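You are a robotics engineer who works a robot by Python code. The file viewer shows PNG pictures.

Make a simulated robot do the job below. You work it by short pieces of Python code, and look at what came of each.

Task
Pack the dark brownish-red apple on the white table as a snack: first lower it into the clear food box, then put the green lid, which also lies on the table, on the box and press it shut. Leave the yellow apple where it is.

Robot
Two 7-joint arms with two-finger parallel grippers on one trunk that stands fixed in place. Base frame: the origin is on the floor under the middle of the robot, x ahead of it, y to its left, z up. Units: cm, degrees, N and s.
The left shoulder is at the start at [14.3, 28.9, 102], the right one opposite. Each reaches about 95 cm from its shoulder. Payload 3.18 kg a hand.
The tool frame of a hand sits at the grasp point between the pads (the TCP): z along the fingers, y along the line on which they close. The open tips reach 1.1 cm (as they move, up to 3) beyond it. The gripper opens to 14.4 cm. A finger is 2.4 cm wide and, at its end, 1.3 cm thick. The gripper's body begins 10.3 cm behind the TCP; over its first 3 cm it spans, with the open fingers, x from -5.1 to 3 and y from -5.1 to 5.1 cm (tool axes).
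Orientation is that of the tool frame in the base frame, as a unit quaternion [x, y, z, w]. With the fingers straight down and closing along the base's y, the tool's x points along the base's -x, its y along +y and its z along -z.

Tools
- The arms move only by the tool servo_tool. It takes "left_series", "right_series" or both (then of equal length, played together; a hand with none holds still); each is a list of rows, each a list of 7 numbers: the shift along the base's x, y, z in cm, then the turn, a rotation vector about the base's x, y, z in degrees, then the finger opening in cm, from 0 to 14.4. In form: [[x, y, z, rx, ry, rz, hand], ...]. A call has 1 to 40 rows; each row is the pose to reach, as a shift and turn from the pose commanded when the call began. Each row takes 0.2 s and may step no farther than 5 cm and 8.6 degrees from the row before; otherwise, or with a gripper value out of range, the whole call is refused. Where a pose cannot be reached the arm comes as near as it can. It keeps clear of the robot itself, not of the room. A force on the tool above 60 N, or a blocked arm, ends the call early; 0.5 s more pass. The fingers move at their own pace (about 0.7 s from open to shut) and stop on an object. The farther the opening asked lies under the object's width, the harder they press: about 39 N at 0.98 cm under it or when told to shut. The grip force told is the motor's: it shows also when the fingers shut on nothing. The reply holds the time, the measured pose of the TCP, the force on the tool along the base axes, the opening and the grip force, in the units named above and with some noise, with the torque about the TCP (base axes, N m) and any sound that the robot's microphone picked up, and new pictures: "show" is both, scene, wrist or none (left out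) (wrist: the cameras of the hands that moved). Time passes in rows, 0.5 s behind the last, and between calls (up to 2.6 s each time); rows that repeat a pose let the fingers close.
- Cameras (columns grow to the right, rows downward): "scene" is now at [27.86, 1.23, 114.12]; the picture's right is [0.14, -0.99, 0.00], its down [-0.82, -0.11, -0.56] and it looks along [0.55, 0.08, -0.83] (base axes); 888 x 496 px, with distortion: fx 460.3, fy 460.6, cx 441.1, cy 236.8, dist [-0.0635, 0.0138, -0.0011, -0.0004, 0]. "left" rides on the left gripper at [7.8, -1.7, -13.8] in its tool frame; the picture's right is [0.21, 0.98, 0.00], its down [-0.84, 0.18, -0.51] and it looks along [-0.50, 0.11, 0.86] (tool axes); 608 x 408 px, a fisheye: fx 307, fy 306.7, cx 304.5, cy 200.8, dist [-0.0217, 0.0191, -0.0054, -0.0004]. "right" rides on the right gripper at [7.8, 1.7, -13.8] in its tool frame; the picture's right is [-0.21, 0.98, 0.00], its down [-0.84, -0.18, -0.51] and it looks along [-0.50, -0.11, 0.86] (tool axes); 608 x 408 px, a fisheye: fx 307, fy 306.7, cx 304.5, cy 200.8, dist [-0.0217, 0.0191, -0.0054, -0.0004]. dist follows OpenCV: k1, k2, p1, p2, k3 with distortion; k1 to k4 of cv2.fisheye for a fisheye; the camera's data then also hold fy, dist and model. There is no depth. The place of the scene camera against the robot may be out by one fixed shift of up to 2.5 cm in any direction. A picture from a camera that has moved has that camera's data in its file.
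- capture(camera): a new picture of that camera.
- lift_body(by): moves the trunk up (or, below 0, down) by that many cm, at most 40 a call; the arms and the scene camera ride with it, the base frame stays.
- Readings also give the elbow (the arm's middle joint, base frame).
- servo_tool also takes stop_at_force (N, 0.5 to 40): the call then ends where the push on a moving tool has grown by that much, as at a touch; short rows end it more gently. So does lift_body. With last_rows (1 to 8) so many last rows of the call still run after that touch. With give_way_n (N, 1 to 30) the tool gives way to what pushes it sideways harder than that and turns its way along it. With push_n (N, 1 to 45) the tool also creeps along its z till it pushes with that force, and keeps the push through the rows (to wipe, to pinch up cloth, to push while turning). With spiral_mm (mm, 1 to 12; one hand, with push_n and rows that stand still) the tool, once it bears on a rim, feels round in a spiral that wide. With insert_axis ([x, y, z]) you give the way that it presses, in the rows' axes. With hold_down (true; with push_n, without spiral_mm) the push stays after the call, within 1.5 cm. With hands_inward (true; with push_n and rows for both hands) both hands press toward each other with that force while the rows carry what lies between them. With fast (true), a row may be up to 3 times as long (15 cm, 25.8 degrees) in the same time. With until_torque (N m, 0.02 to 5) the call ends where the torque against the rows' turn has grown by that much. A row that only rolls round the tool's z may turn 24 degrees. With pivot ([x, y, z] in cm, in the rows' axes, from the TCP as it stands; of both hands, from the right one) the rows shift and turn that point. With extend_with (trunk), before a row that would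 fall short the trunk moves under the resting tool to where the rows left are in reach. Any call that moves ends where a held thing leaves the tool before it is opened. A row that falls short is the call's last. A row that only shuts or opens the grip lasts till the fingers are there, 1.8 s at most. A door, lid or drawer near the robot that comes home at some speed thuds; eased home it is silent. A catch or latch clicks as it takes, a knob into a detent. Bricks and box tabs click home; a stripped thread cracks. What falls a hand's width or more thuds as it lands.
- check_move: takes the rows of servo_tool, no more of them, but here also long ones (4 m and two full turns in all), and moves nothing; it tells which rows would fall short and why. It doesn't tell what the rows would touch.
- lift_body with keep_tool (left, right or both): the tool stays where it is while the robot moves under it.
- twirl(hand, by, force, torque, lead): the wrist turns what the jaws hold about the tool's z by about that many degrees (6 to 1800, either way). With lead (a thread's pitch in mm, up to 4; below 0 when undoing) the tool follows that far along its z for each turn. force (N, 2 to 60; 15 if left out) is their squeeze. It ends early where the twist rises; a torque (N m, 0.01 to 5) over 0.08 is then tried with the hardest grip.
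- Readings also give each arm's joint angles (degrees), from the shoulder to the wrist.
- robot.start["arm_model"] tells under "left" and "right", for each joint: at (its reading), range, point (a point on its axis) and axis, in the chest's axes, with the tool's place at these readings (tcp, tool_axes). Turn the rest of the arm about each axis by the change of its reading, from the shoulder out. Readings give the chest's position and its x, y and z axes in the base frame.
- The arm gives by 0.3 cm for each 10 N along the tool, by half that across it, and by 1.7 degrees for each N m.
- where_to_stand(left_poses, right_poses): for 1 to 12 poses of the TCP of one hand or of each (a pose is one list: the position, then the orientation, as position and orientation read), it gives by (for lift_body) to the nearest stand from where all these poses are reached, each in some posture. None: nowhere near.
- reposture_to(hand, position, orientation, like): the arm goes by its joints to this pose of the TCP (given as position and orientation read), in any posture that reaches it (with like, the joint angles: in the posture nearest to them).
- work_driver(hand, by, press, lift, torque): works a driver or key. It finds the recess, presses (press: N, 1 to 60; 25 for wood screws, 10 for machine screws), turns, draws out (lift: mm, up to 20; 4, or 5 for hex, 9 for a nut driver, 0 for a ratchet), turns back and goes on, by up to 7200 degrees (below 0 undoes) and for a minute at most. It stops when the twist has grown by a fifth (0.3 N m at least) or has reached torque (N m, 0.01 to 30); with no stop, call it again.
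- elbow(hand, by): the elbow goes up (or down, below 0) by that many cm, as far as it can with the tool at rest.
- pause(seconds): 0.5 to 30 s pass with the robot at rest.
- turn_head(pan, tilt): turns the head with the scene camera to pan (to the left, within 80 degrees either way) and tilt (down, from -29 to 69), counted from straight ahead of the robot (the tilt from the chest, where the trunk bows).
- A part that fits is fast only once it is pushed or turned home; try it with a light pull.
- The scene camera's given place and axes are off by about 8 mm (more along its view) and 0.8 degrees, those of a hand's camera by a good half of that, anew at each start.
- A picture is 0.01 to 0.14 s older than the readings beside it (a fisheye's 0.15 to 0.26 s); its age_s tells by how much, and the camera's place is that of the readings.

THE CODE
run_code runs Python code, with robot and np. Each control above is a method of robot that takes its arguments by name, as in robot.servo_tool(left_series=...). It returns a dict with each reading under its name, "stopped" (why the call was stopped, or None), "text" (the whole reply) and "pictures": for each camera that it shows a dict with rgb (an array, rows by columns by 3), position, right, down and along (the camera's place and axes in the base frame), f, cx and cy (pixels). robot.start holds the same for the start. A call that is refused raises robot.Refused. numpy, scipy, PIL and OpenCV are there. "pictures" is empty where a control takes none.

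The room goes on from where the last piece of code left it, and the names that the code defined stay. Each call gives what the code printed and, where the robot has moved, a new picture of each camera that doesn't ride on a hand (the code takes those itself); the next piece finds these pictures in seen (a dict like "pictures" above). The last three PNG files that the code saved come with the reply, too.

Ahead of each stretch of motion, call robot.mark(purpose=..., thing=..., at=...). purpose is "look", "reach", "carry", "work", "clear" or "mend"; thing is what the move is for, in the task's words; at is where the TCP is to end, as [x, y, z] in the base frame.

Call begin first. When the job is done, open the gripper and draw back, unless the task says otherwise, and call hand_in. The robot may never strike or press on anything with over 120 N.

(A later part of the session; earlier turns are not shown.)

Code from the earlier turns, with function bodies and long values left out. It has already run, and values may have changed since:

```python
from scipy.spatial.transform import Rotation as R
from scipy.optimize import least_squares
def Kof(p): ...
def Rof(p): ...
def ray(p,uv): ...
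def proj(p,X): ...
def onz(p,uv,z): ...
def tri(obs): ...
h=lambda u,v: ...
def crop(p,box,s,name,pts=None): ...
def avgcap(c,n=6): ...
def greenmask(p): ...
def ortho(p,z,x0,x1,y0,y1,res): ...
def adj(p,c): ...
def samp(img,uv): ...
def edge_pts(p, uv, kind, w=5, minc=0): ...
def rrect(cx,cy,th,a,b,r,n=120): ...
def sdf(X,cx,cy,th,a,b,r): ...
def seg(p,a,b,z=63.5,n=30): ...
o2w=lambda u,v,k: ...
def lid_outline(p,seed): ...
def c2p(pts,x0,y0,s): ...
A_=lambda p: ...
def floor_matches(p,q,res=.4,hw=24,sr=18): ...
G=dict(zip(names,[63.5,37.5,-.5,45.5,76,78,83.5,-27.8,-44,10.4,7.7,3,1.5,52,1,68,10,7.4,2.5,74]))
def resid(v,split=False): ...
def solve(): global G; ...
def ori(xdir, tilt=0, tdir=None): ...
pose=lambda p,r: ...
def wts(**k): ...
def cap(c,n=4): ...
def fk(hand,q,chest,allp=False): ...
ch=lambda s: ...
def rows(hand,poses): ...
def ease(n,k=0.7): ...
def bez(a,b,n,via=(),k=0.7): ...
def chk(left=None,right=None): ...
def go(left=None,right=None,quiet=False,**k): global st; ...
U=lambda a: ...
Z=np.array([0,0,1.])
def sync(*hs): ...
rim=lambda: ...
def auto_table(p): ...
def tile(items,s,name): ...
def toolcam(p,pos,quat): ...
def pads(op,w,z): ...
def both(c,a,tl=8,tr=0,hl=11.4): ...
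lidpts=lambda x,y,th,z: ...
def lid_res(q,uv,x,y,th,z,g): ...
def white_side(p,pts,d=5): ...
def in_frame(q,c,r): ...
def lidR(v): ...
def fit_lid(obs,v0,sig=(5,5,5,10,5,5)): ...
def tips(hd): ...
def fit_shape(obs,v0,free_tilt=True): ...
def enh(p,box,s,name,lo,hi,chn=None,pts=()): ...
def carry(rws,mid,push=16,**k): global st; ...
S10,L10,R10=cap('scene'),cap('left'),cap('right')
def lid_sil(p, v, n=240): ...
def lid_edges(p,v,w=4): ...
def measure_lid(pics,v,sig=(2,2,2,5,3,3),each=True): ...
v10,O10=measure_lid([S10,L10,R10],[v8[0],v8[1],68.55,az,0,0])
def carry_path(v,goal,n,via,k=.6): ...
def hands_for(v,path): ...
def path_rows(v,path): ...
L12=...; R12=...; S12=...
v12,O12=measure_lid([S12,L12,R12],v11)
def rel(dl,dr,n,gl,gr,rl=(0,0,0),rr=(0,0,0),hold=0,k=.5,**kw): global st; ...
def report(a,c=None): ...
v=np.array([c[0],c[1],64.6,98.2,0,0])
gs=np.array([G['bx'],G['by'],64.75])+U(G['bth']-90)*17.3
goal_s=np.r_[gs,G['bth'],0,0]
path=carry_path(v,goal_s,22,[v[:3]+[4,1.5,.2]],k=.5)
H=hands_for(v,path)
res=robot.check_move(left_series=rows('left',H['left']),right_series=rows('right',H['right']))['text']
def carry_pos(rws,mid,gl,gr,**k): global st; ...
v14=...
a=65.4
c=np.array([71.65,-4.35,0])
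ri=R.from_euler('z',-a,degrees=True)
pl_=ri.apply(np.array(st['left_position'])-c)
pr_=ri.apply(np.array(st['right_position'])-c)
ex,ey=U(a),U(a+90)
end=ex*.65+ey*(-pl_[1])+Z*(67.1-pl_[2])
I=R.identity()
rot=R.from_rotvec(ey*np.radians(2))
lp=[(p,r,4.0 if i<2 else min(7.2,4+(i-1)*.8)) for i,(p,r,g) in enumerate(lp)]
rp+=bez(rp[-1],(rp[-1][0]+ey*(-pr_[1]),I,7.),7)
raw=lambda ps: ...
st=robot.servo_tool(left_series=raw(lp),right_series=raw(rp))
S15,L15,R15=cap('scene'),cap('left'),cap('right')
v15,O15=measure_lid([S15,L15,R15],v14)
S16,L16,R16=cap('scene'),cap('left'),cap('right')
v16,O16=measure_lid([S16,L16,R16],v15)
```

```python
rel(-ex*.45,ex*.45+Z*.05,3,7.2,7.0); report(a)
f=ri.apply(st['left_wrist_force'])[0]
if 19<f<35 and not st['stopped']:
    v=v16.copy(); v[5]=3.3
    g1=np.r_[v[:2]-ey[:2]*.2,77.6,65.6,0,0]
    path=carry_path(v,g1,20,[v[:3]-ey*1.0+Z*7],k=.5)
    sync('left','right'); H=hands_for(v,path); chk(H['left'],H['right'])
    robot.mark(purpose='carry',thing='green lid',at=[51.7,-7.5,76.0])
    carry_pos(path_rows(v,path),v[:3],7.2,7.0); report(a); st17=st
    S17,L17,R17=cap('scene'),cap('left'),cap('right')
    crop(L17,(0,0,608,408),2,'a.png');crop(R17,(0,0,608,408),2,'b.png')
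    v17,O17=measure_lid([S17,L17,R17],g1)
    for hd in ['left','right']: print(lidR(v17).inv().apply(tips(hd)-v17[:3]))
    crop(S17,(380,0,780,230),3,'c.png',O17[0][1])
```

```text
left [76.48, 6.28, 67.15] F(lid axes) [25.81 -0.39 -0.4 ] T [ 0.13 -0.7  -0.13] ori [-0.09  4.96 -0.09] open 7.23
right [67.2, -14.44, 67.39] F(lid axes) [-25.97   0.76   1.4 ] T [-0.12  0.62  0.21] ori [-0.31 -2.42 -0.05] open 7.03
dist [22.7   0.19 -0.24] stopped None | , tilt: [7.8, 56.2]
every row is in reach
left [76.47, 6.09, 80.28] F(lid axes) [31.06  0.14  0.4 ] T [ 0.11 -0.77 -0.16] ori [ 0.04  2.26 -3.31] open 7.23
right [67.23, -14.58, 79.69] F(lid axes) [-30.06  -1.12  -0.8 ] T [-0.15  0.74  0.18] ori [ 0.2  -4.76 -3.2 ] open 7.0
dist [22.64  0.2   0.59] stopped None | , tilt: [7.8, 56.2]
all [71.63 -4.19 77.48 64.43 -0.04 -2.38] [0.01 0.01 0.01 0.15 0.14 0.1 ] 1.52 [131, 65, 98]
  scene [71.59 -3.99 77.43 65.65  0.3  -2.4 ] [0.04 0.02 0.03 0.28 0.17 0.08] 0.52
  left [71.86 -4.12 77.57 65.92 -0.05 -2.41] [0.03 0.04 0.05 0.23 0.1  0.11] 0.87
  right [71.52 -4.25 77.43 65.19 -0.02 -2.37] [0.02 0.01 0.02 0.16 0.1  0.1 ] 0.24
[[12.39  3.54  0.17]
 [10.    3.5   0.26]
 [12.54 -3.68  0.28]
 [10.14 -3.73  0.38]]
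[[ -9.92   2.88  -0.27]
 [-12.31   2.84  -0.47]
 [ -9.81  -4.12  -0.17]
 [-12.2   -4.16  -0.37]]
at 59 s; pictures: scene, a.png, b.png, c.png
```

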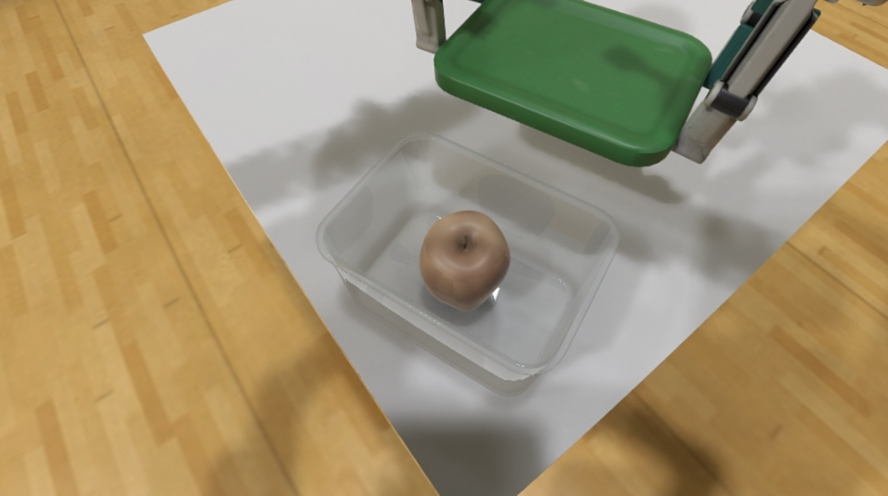

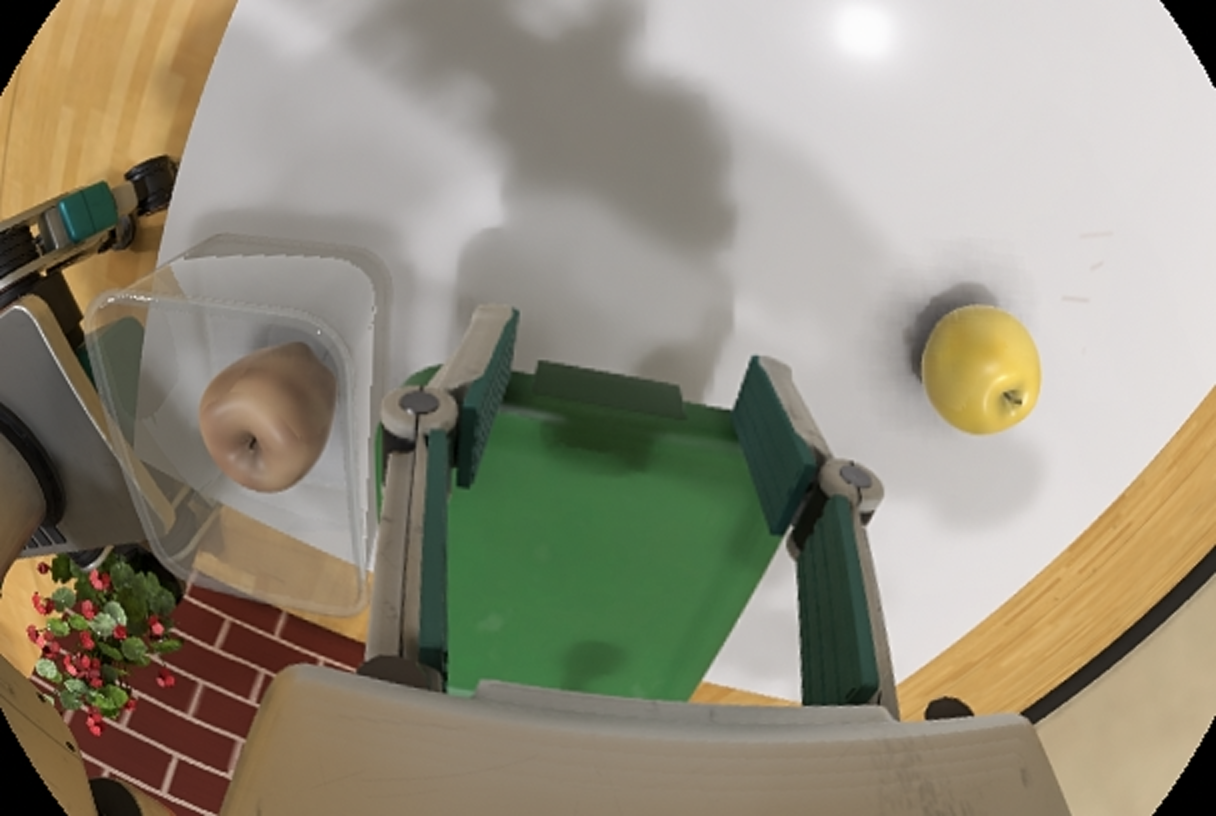

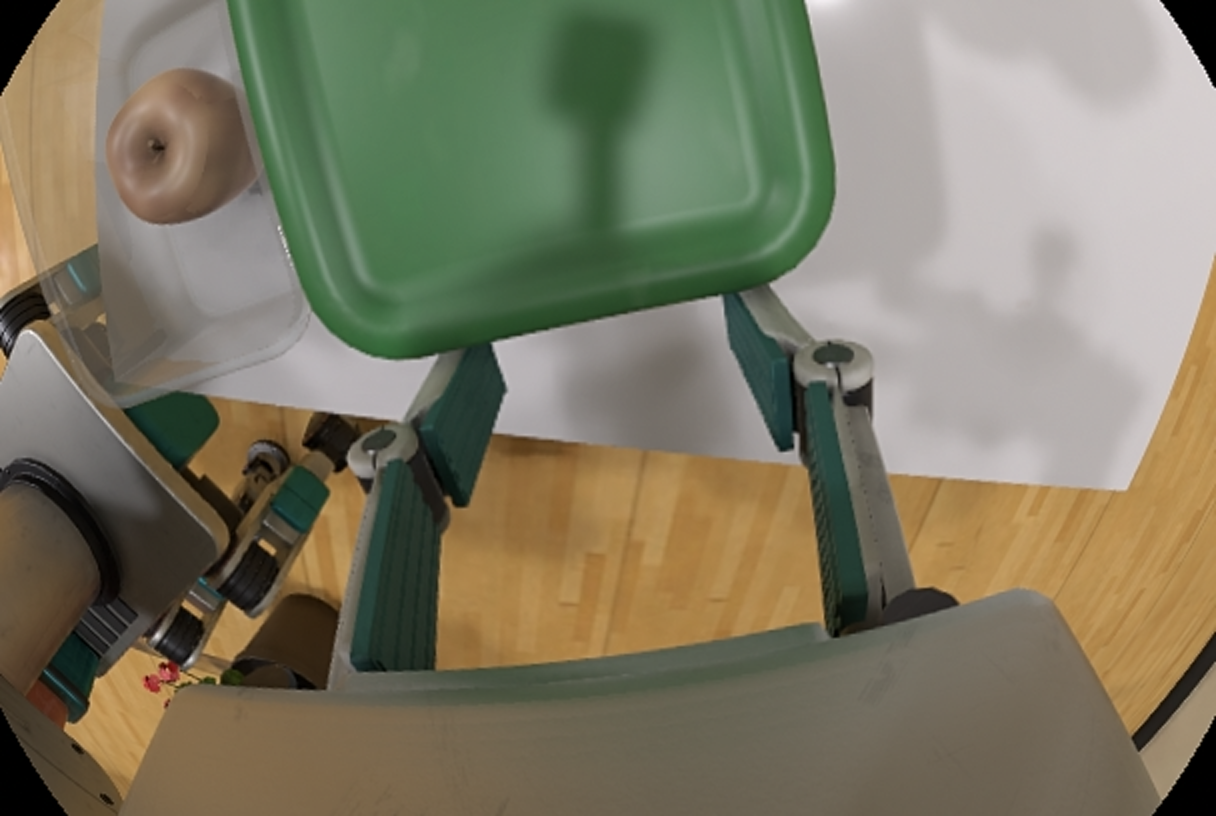

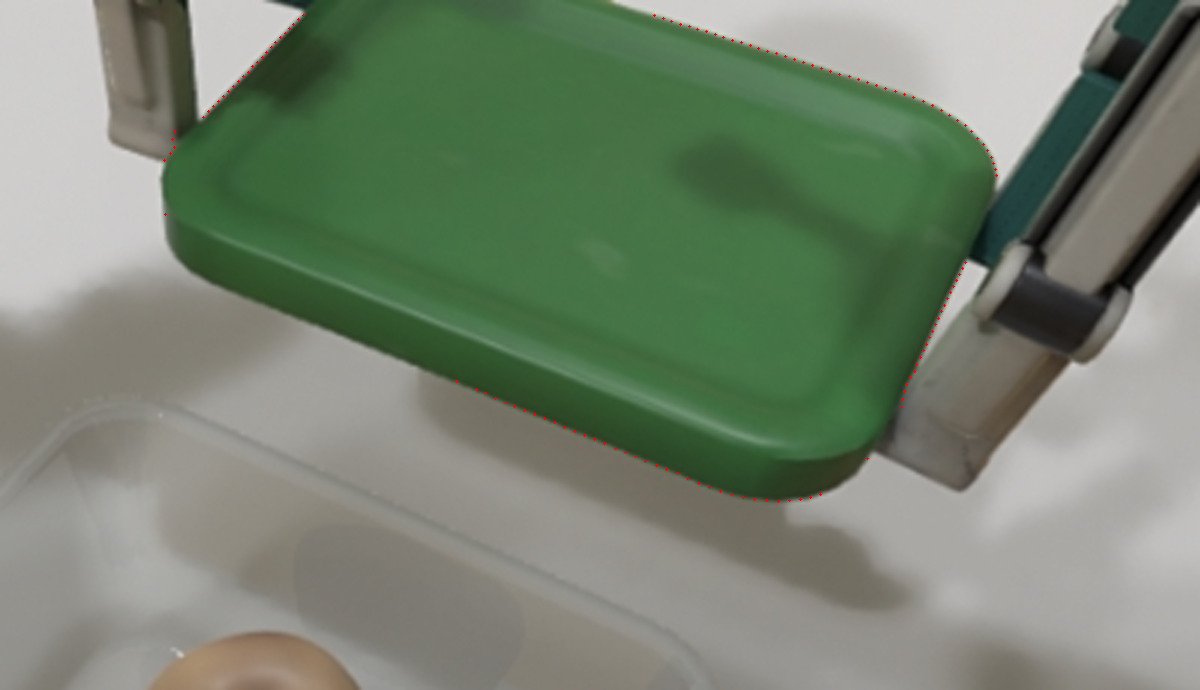

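```python
def lid_edges(p,v,w=4):
    uv,X,front=lid_sil(p,v)
    ql=in_frame(A_(p),v[:3],lidR(v))
    t=np.gradient(uv,axis=0); n=np.c_[t[:,1],-t[:,0]]; n/=np.linalg.norm(n,axis=1,keepdims=True)
    n*=np.sign(((uv-proj(ql,[0,0,1.]))*n).sum(1))[:,None]
    pts=edge_pts(p,uv,'lid',w,4)
    idx=np.linalg.norm(pts[:,None]-uv[None],axis=2).argmin(1)
    col=lambda k:np.stack([samp(p['f32'][...,c],pts+n[idx]*k) for c in range(3)],1)
    ci,co=col(-3),col(3)
    sw=front!=np.roll(front,1); sw=sw|np.roll(sw,1)|np.roll(sw,-1)|np.roll(sw,-2)
    ok=(ci[:,1]>ci[:,0]+8)&(ci[:,1]>ci[:,2]+14)&(co[:,1]<co[:,0]+7)&(co.mean(1)>ci.mean(1)+20)&~(front[idx]&(abs(X[idx,1])<3.1))&~sw[idx]
    return pts[ok]
def fit_lid2(obs,v0,shape=False):
    v0=np.array(v0,float); keys=['la','lb','lr','hs','lh','bev']; s0=np.array([G[k] for k in keys])
    def f(x):
        v=x[:6]; g=dict(G); g.update(zip(keys,x[6:12])); o=[(v-v0)/[3,3,3,8,6,6],(x[6:12]-s0)/(.15 if shape else .001)]
        for i,(p,uv) in enumerate(obs):
            d=x[12+6*i:18+6*i]; o+=[lid_res(in_frame(adj(A_(p),d),v[:3],lidR(v)),uv,0,0,0,0,g),d/(.02 if p['cam']=='scene' else .15)]
        return np.concatenate(o)
    s=least_squares(f,np.r_[v0,s0,np.zeros(6*len(obs))],loss='soft_l1'); sd=np.sqrt(np.diag(np.linalg.inv(s.jac.T@s.jac)))
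    print('lid',s.x[:6],'sd',sd[:6],'rms',round(float(np.sqrt(np.mean(s.fun**2))),2),[len(o[1]) for o in obs])
    if shape: print('shape',s.x[6:12],sd[6:12])
    return s.x
def meas(pics,v,shape=False):
    v=np.array(v,float); O=[]
    for p in pics:
        vv=v
        for w in (7,4): e=lid_edges(p,vv,w); vv=fit_lid([(p,e)],v,(1,1,.3,3,1,1))[0]
        O.append((p,lid_edges(p,vv,3)))
    return fit_lid2(O,v,shape),O
x17,O17=meas([S17,L17,R17],v17,True)
fit_lid2(O17,v17); fit_lid2(O17[:1],v17)
meas([S16,L16,R16],v16); meas([S12,L12,R12],v12,True); meas([S10,L10,R10],v10)
crop(S17,(380,0,780,230),3,'c.png',O17[0][1]); enh(S17,(300,115,640,405),4,'b.png',90,220,None,proj(A_(S17),rim()))
```

```text
lid [71.6  -3.98 77.53 65.66  0.5  -2.97] sd [0.13 0.04 0.12 0.18 0.16 0.37] rms 0.58 [164, 69, 110]
shape [9.94 7.56 3.05 1.41 1.56 0.2 ] [0.05 0.06 0.04 0.09 0.13 0.15]
lid [71.57 -3.98 77.43 65.57  0.59 -2.45] sd [0.05 0.03 0.04 0.16 0.14 0.11] rms 0.8 [164, 69, 110]
lid [71.55 -3.97 77.44 65.59  0.64 -2.38] sd [0.05 0.03 0.04 0.24 0.18 0.12] rms 0.16 [164]
lid [70.95 -4.04 64.9  66.72  1.78 -0.13] sd [0.09 0.04 0.08 0.28 0.23 0.46] rms 2.08 [112, 102, 101]
lid [ 67.2  -13.08  64.48  98.49   2.6   -0.09] sd [0.11 0.06 0.15 0.14 0.2  0.26] rms 0.35 [144, 179, 85]
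shape [9.99 7.51 3.04 1.55 1.75 0.17] [0.05 0.04 0.05 0.11 0.11 0.1 ]
lid [ 74.98 -19.66  68.4  134.85   0.65   0.27] sd [0.08 0.07 0.08 0.15 0.2  0.41] rms 1.14 [82, 61, 106]
at 59 s; pictures: c.png, b.png
```

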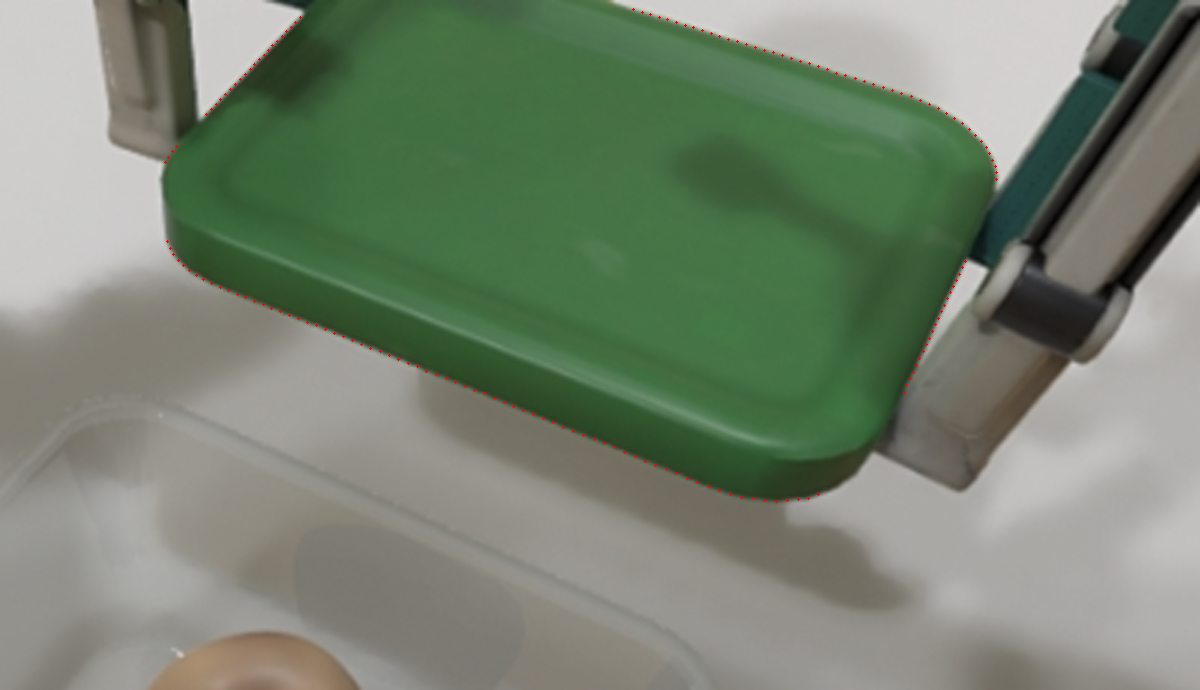

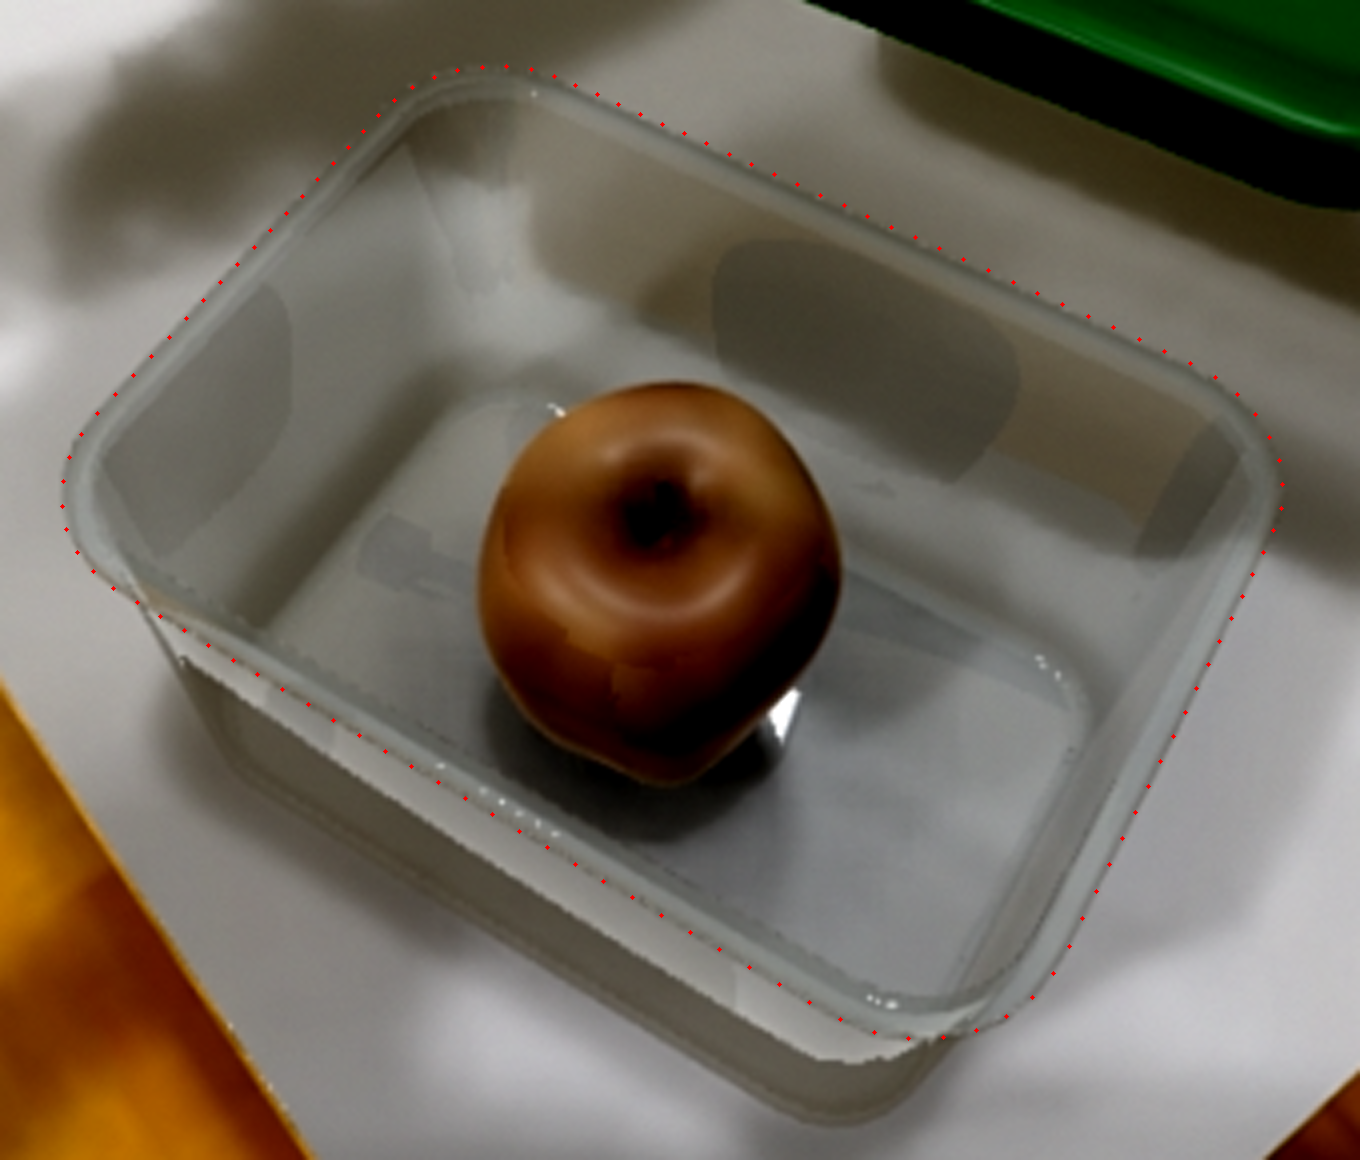

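```python
v=np.array([71.58,-3.98,77.45,65.6,.55,-2.6])
g2=np.array([56.3,2.81,76.4,65.6,0,0])
path=carry_path(v,g2,26,[[62,0.3,78.2],[56.8,2.6,77.8]],k=.6)
def carry2(rws,mid,relax=0.,**k):
    global st
    n=len(rws); d=[np.r_[ex*relax/2*(i+1)/n,0,0,0] for i in range(n)]
    st=robot.servo_tool(left_series=[[float(x) for x in list(r+e)+[7.2]] for r,e in zip(rws,d)],right_series=[[float(x) for x in list(r-e)+[7.0]] for r,e in zip(rws,d)],pivot=[float(x) for x in np.array(mid)-st['right_position']],**k)
sync('left','right'); H=hands_for(v,path)
res=robot.check_move(left_series=rows('left',H['left']),right_series=rows('right',H['right']))['text']; print(res)
if 'every row' in res:
    carry2(path_rows(v,path),v[:3],.3); report(a); st18=st
    S18,L18,R18=cap('scene'),cap('left'),cap('right')
    crop(L18,(0,0,608,408),2,'a.png',proj(A_(L18),rim()));crop(R18,(0,0,608,408),2,'b.png',proj(A_(R18),rim()))
    x18,O18=meas([S18,L18,R18],g2); fit_lid2(O18[:1],g2)
    crop(S18,(270,80,680,420),3,'c.png',np.vstack([O18[0][1],proj(A_(S18),rim())]))
```

```text
every row is in reach
left [61.21, 12.63, 79.29] F(lid axes) [29.91  1.93  1.1 ] T [ 0.18 -0.72 -0.27] ori [-0.07  2.08 -1.12] open 7.23
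right [51.89, -8.0, 78.43] F(lid axes) [-29.21  -1.06  -0.9 ] T [-0.16  0.67  0.01] ori [-0.05 -4.91 -0.84] open 7.0
dist [22.64  0.11  0.86] stopped None | , tilt: [7.8, 56.2]
lid [56.15  2.54 76.39 65.42 -0.36  0.19] sd [0.03 0.02 0.03 0.1  0.13 0.13] rms 0.3 [208, 57, 94]
lid [56.14  2.55 76.39 65.45 -0.35  0.23] sd [0.03 0.02 0.03 0.12 0.15 0.14] rms 0.27 [208]
at 64 s; pictures: scene, a.png, b.png, c.png
```

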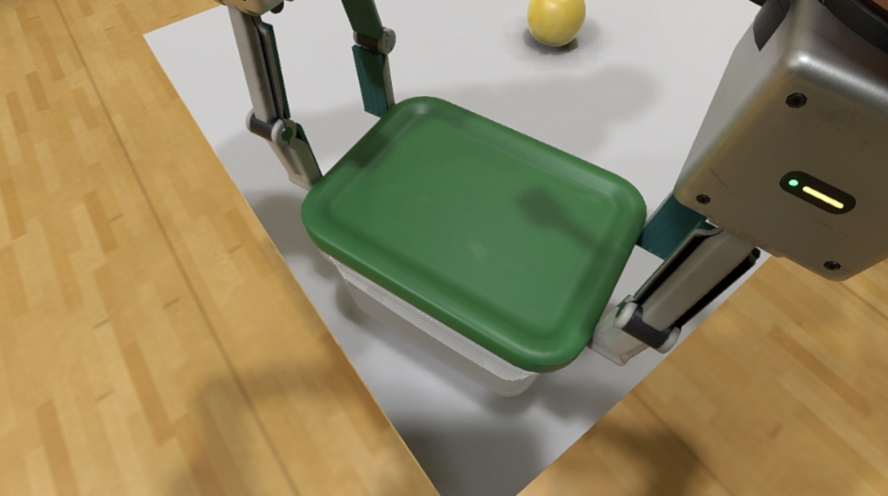

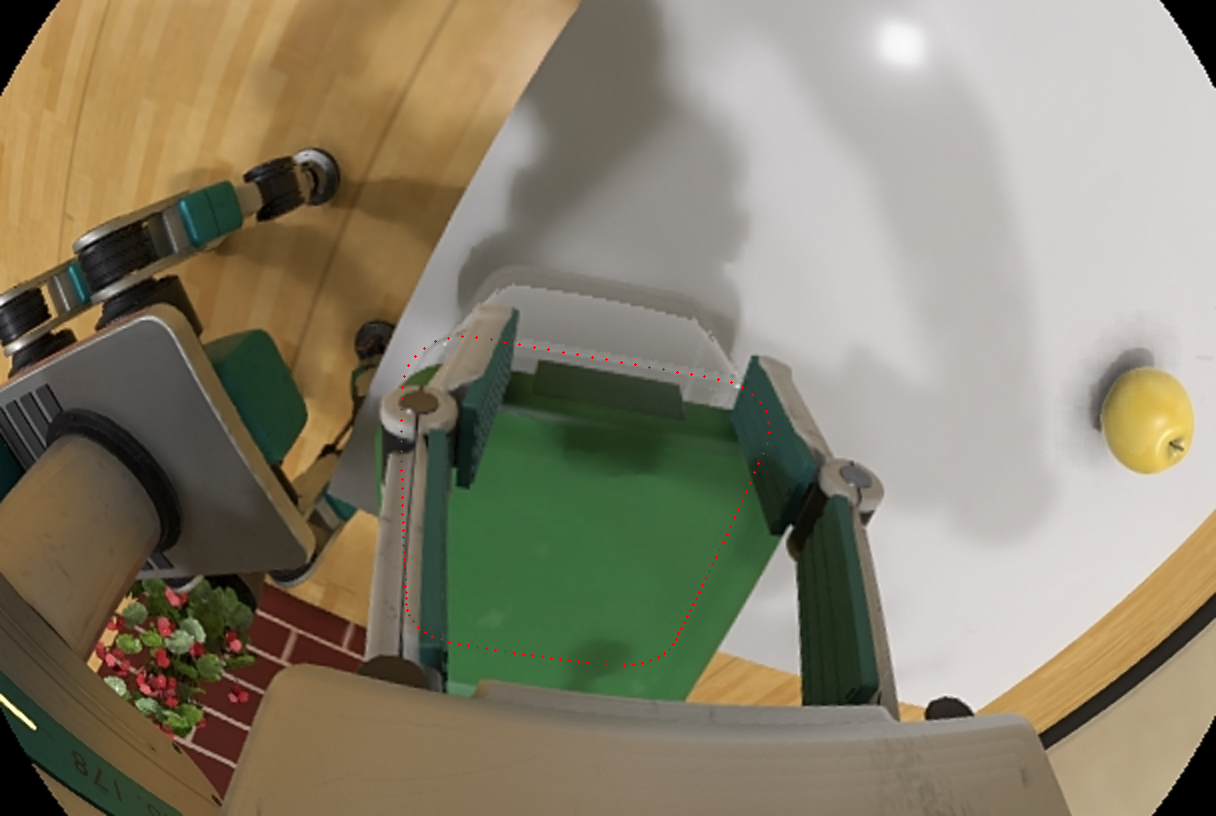

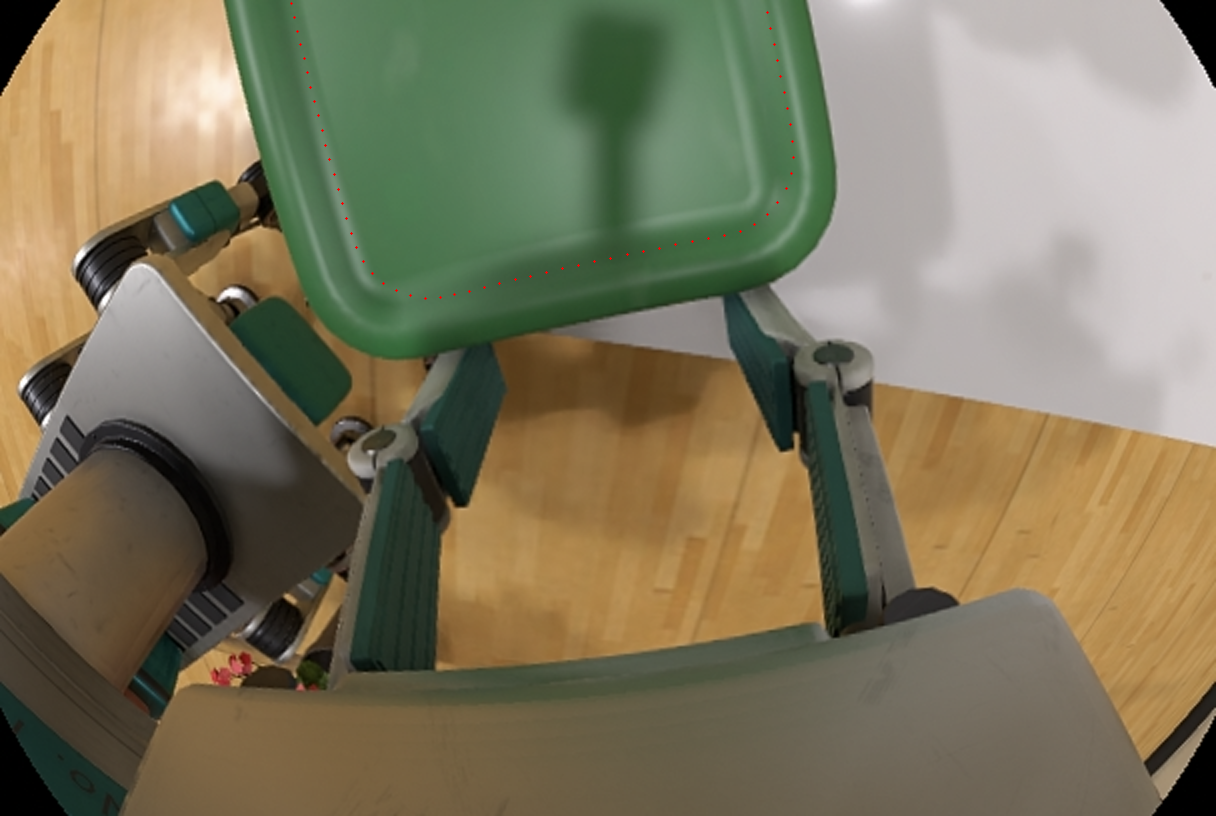

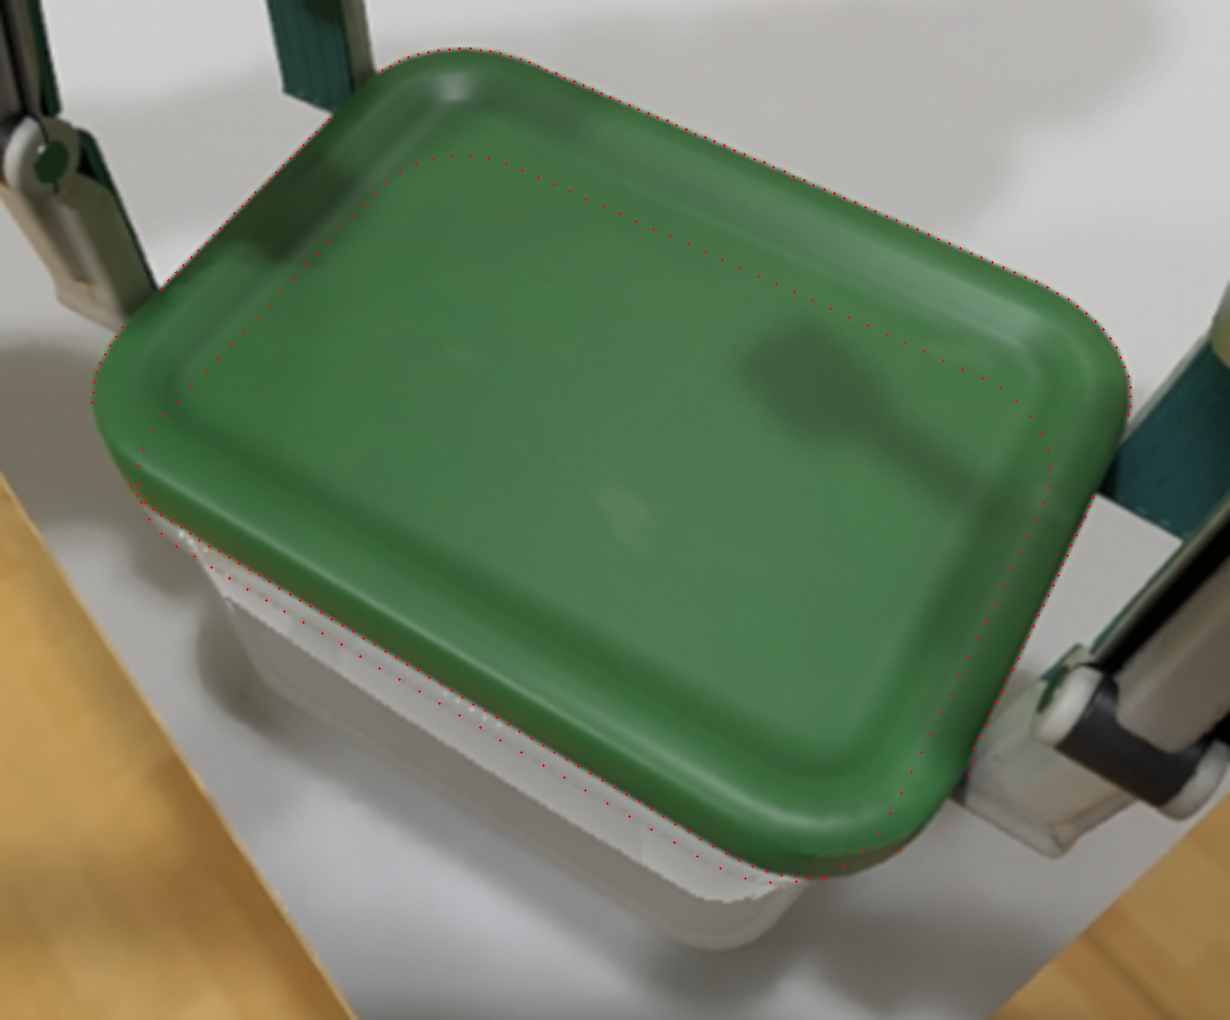

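```python
v=x18[:6].copy()
g3=np.array([56.3,2.81,74.9,65.58,0,0])
path=carry_path(v,g3,6,[g3[:3]+Z*1.2],k=.3)
carry2(path_rows(v,path),v[:3],.2,stop_at_force=6); report(a); st19=st
S19,L19,R19=cap('scene'),cap('left'),cap('right')
x19,O19=meas([S19,L19,R19],g3); fit_lid2(O19[:1],g3)
crop(L19,(180,120,420,260),6,'a.png',proj(A_(L19),rim()))
crop(S19,(270,80,680,420),3,'c.png',np.vstack([O19[0][1],proj(A_(S19),rim())]))
print(fit_lid([O19[1]],x19[:6],(1,1,.05,1,.1,.1)))
```

```text
left [61.32, 12.82, 77.95] F(lid axes) [26.47  2.    0.8 ] T [ 0.21 -0.67 -0.28] ori [-0.33  2.43 -1.03] open 7.23
right [52.13, -7.71, 76.89] F(lid axes) [-25.28  -2.67  -0.3 ] T [-0.16  0.6  -0.09] ori [-0.31 -4.98 -0.73] open 7.0
dist [22.49  0.19  1.06] stopped None | , tilt: [7.8, 56.2]
lid [56.31  2.86 74.9  65.24 -0.24  0.31] sd [0.03 0.03 0.03 0.1  0.14 0.14] rms 0.28 [209, 58, 96]
lid [56.31  2.87 74.91 65.28 -0.24  0.36] sd [0.03 0.03 0.03 0.12 0.16 0.15] rms 0.25 [209]
(array([56.51,  2.73, 74.92, 65.18, -0.23,  0.29]), array([0.03, 0.04, 0.05, 0.21, 0.1 , 0.1 ]), 0.3)
at 66 s; pictures: scene, a.png, c.png
```

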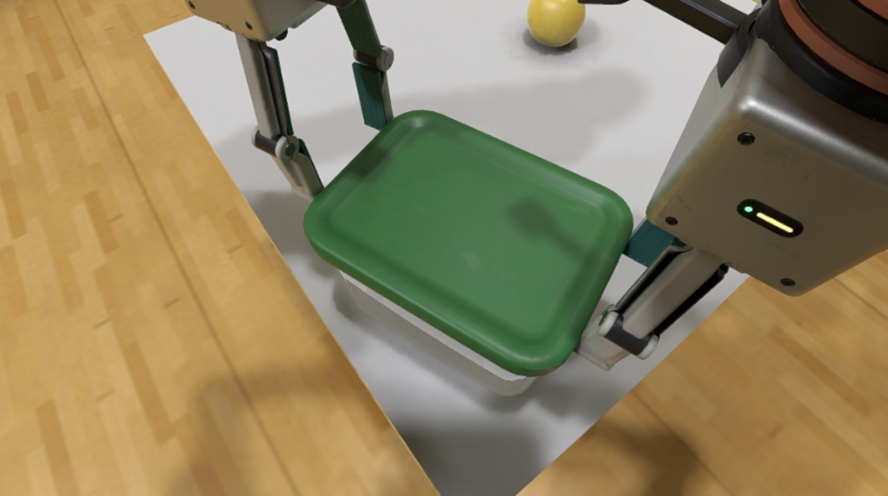

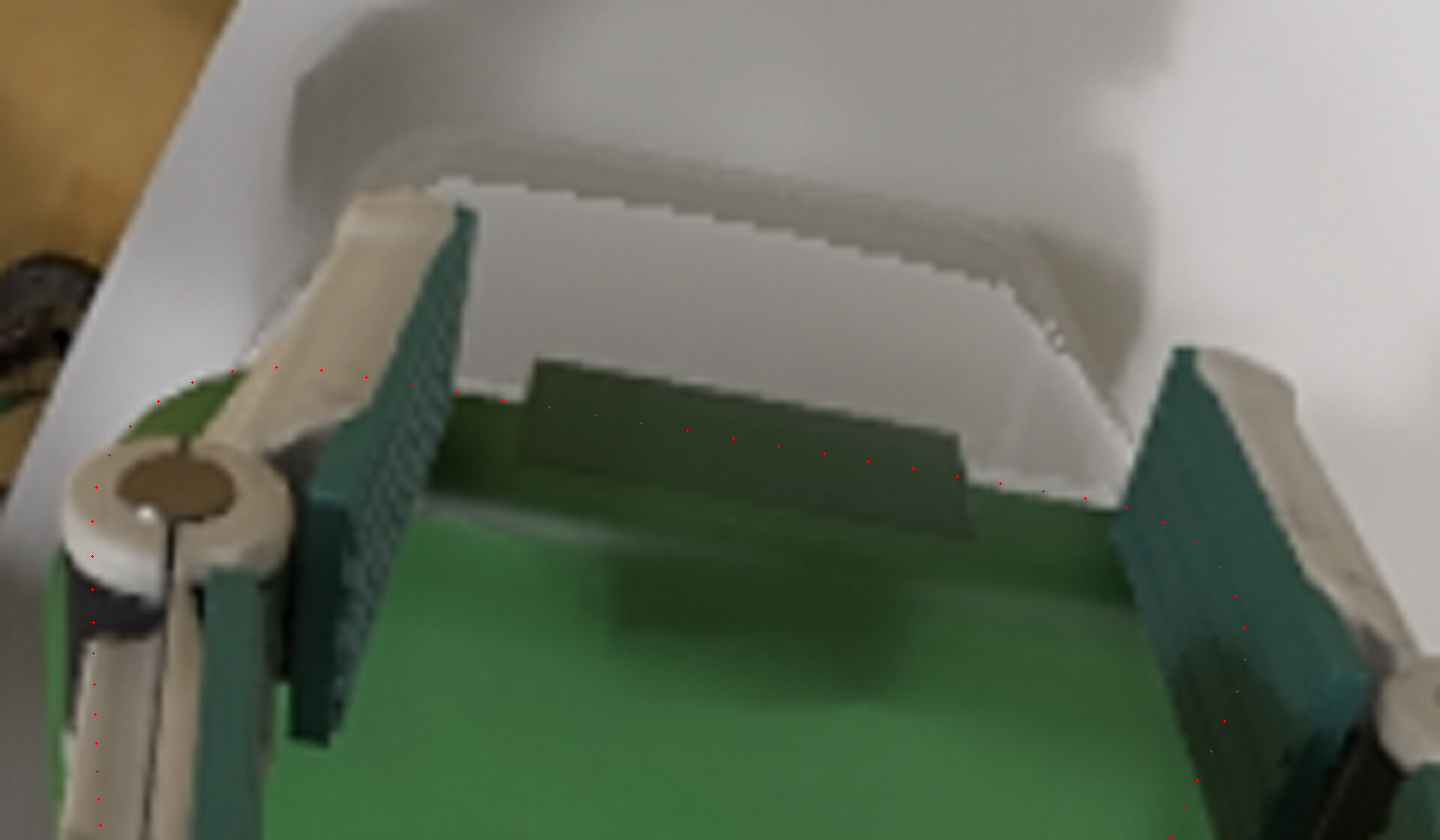

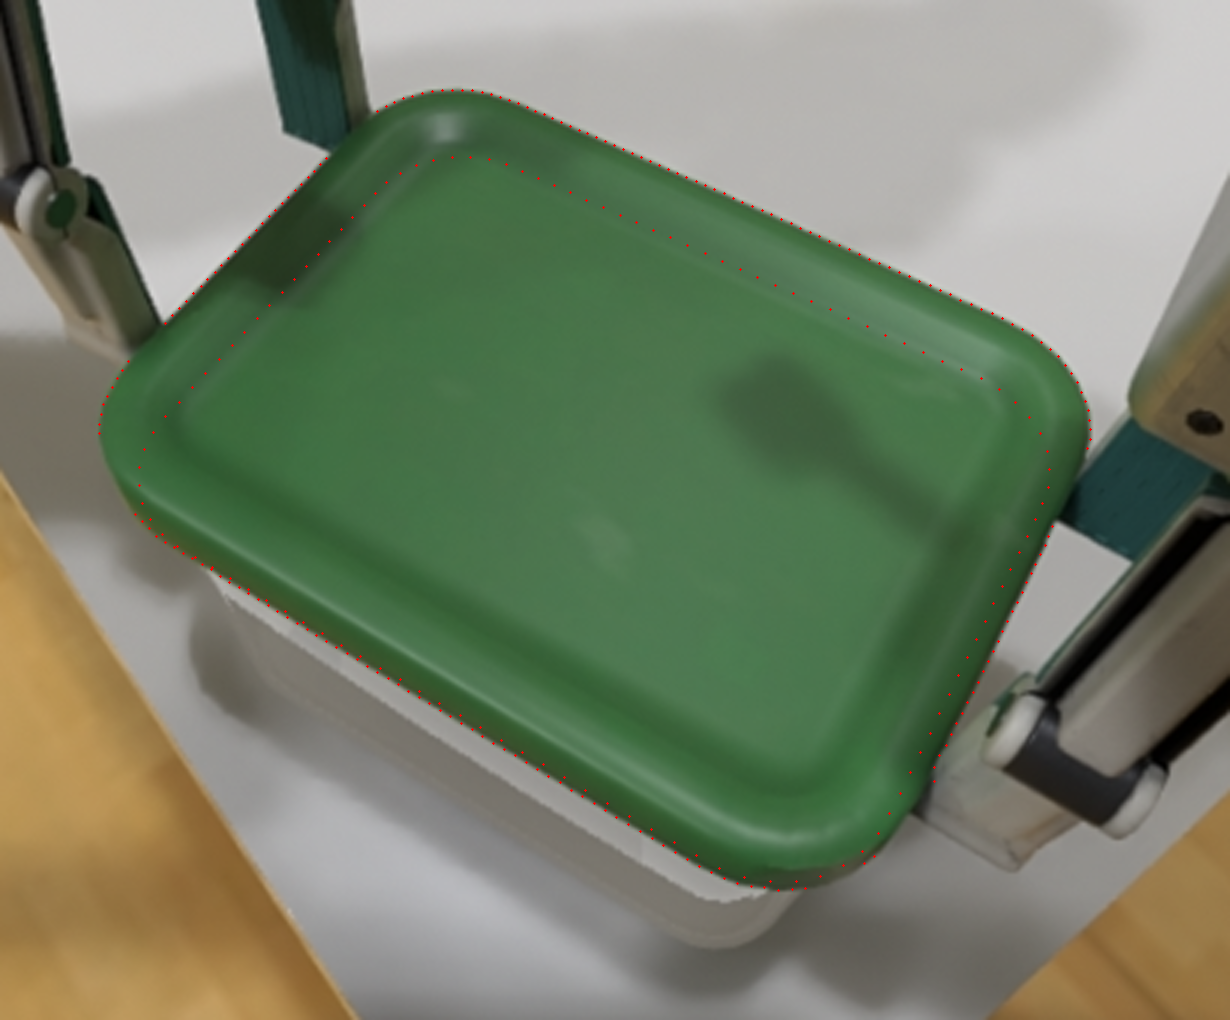

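```python
v=x19[:6].copy()
g4=np.array([56.28,2.83,72.8,65.5,0,0])
path=carry_path(v,g4,10,[g4[:3]+Z*1.6],k=0)
carry2(path_rows(v,path),v[:3],0,stop_at_force=3.5); report(a); st20=st
S20,L20,R20=cap('scene'),cap('left'),cap('right')
gz=g4.copy(); gz[2]=74.9+(st['left_position'][2]+st['right_position'][2]-77.95-76.89)/2
x20,O20=meas([S20,L20,R20],gz); fit_lid2(O20[:1],gz)
crop(L20,(180,120,420,260),6,'a.png',proj(A_(L20),rim()))
crop(S20,(270,80,680,420),3,'c.png',np.vstack([O20[0][1],proj(A_(S20),rim())]))
```

```text
left [61.33, 12.84, 76.56] F(lid axes) [ 1.02  0.9  -0.5 ] T [ 0.06 -0.02  0.04] ori [-0.33  2.49 -1.13] open 7.23
right [52.02, -7.75, 75.66] F(lid axes) [-2.23  0.08 -1.7 ] T [ 0.07  0.03 -0.1 ] ori [-0.38 -4.24 -0.8 ] open 7.0
dist [22.6   0.11  0.9 ] stopped stopped in row 10 (left hand): the force on the tool changed by as much as was asked; the commanded pose now lies on the row's line, as far along as the tool got | , tilt: [7.8, 56.2]
heard: snap
stopped in row 10 (left hand): the force on the tool changed by as much as was asked; the commanded pose now lies on the row's line, as far along as the tool got
lid [56.29  2.77 73.59 65.18  0.12  0.61] sd [0.03 0.03 0.03 0.11 0.15 0.15] rms 0.34 [209, 60, 96]
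lid [56.27  2.77 73.6  65.23  0.13  0.74] sd [0.03 0.03 0.04 0.13 0.17 0.16] rms 0.24 [209]
at 68 s; pictures: scene, a.png, c.png
```

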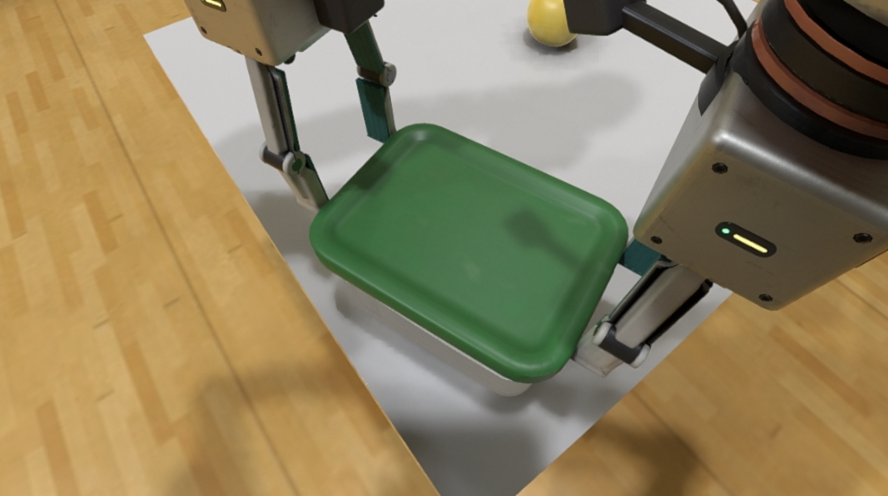

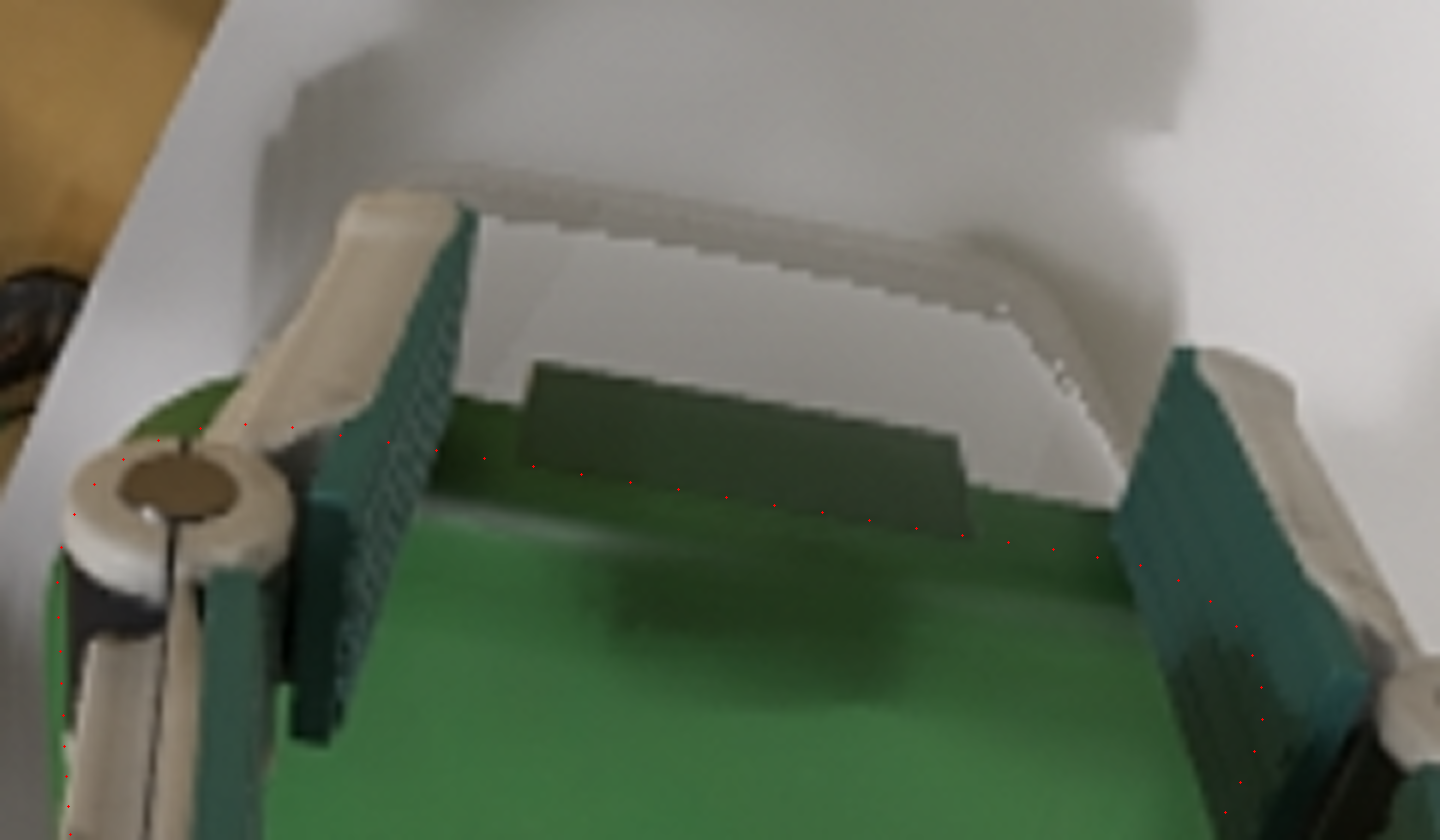

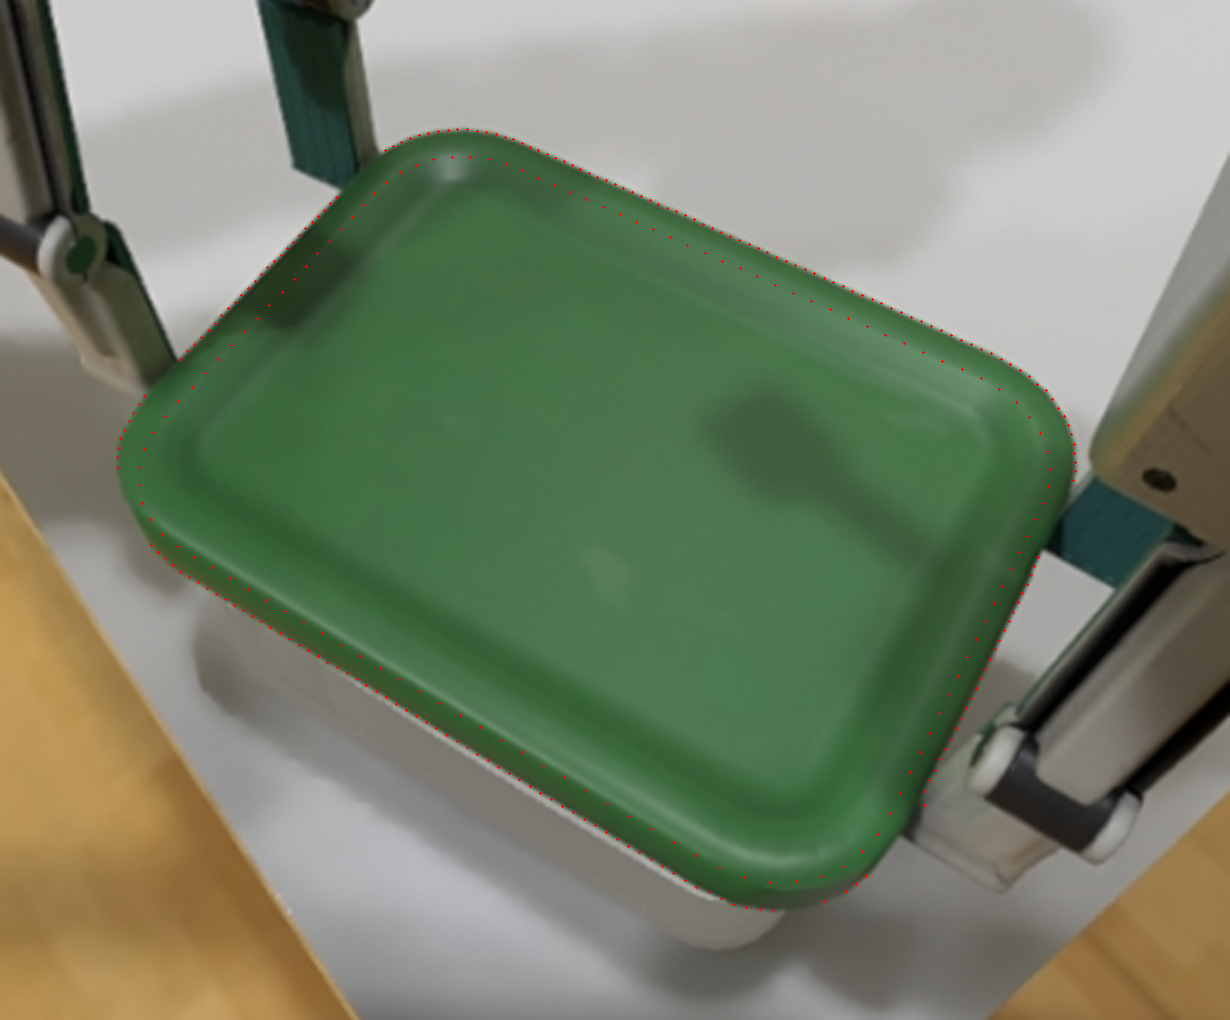

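```python
robot.mark(purpose='work',thing='green lid',at=[52.0,-7.75,75.4])
rel(-ex*.8,ex*.8,4,7.2,7.0); report(a)
rel(-Z*.6,-Z*.6,4,7.2,7.0,hold=2); report(a); st21=st
S21,L21,R21=cap('scene'),cap('left'),cap('right')
x21,O21=meas([S21,L21,R21],x20[:6])
crop(L21,(180,120,420,260),6,'a.png',proj(A_(L21),rim()))
```

```text
left [61.43, 12.89, 76.58] F(lid axes) [22.31  2.19  1.  ] T [ 0.14 -0.6  -0.28] ori [-0.48  1.41 -1.14] open 7.23
right [52.09, -7.64, 75.69] F(lid axes) [-23.03  -2.3    1.7 ] T [-0.13  0.51 -0.05] ori [-0.54 -3.07 -0.73] open 7.0
dist [22.55  0.05  0.89] stopped None | , tilt: [7.8, 56.2]
left [61.48, 12.82, 76.51] F(lid axes) [23.05  1.31 13.07] T [ 0.14 -0.42 -0.28] ori [-0.58  1.53 -1.34] open 7.29
right [51.99, -7.6, 75.41] F(lid axes) [-23.86  -2.15  12.22] T [-0.1   0.42 -0.2 ] ori [-0.54 -3.42 -0.82] open 7.09
dist [22.52 -0.13  1.1 ] stopped None | , tilt: [7.8, 56.2]
lid [56.39  2.82 73.51 64.87 -0.05  1.06] sd [0.03 0.02 0.04 0.11 0.15 0.15] rms 0.31 [204, 61, 90]
at 71 s; pictures: scene, a.png
```

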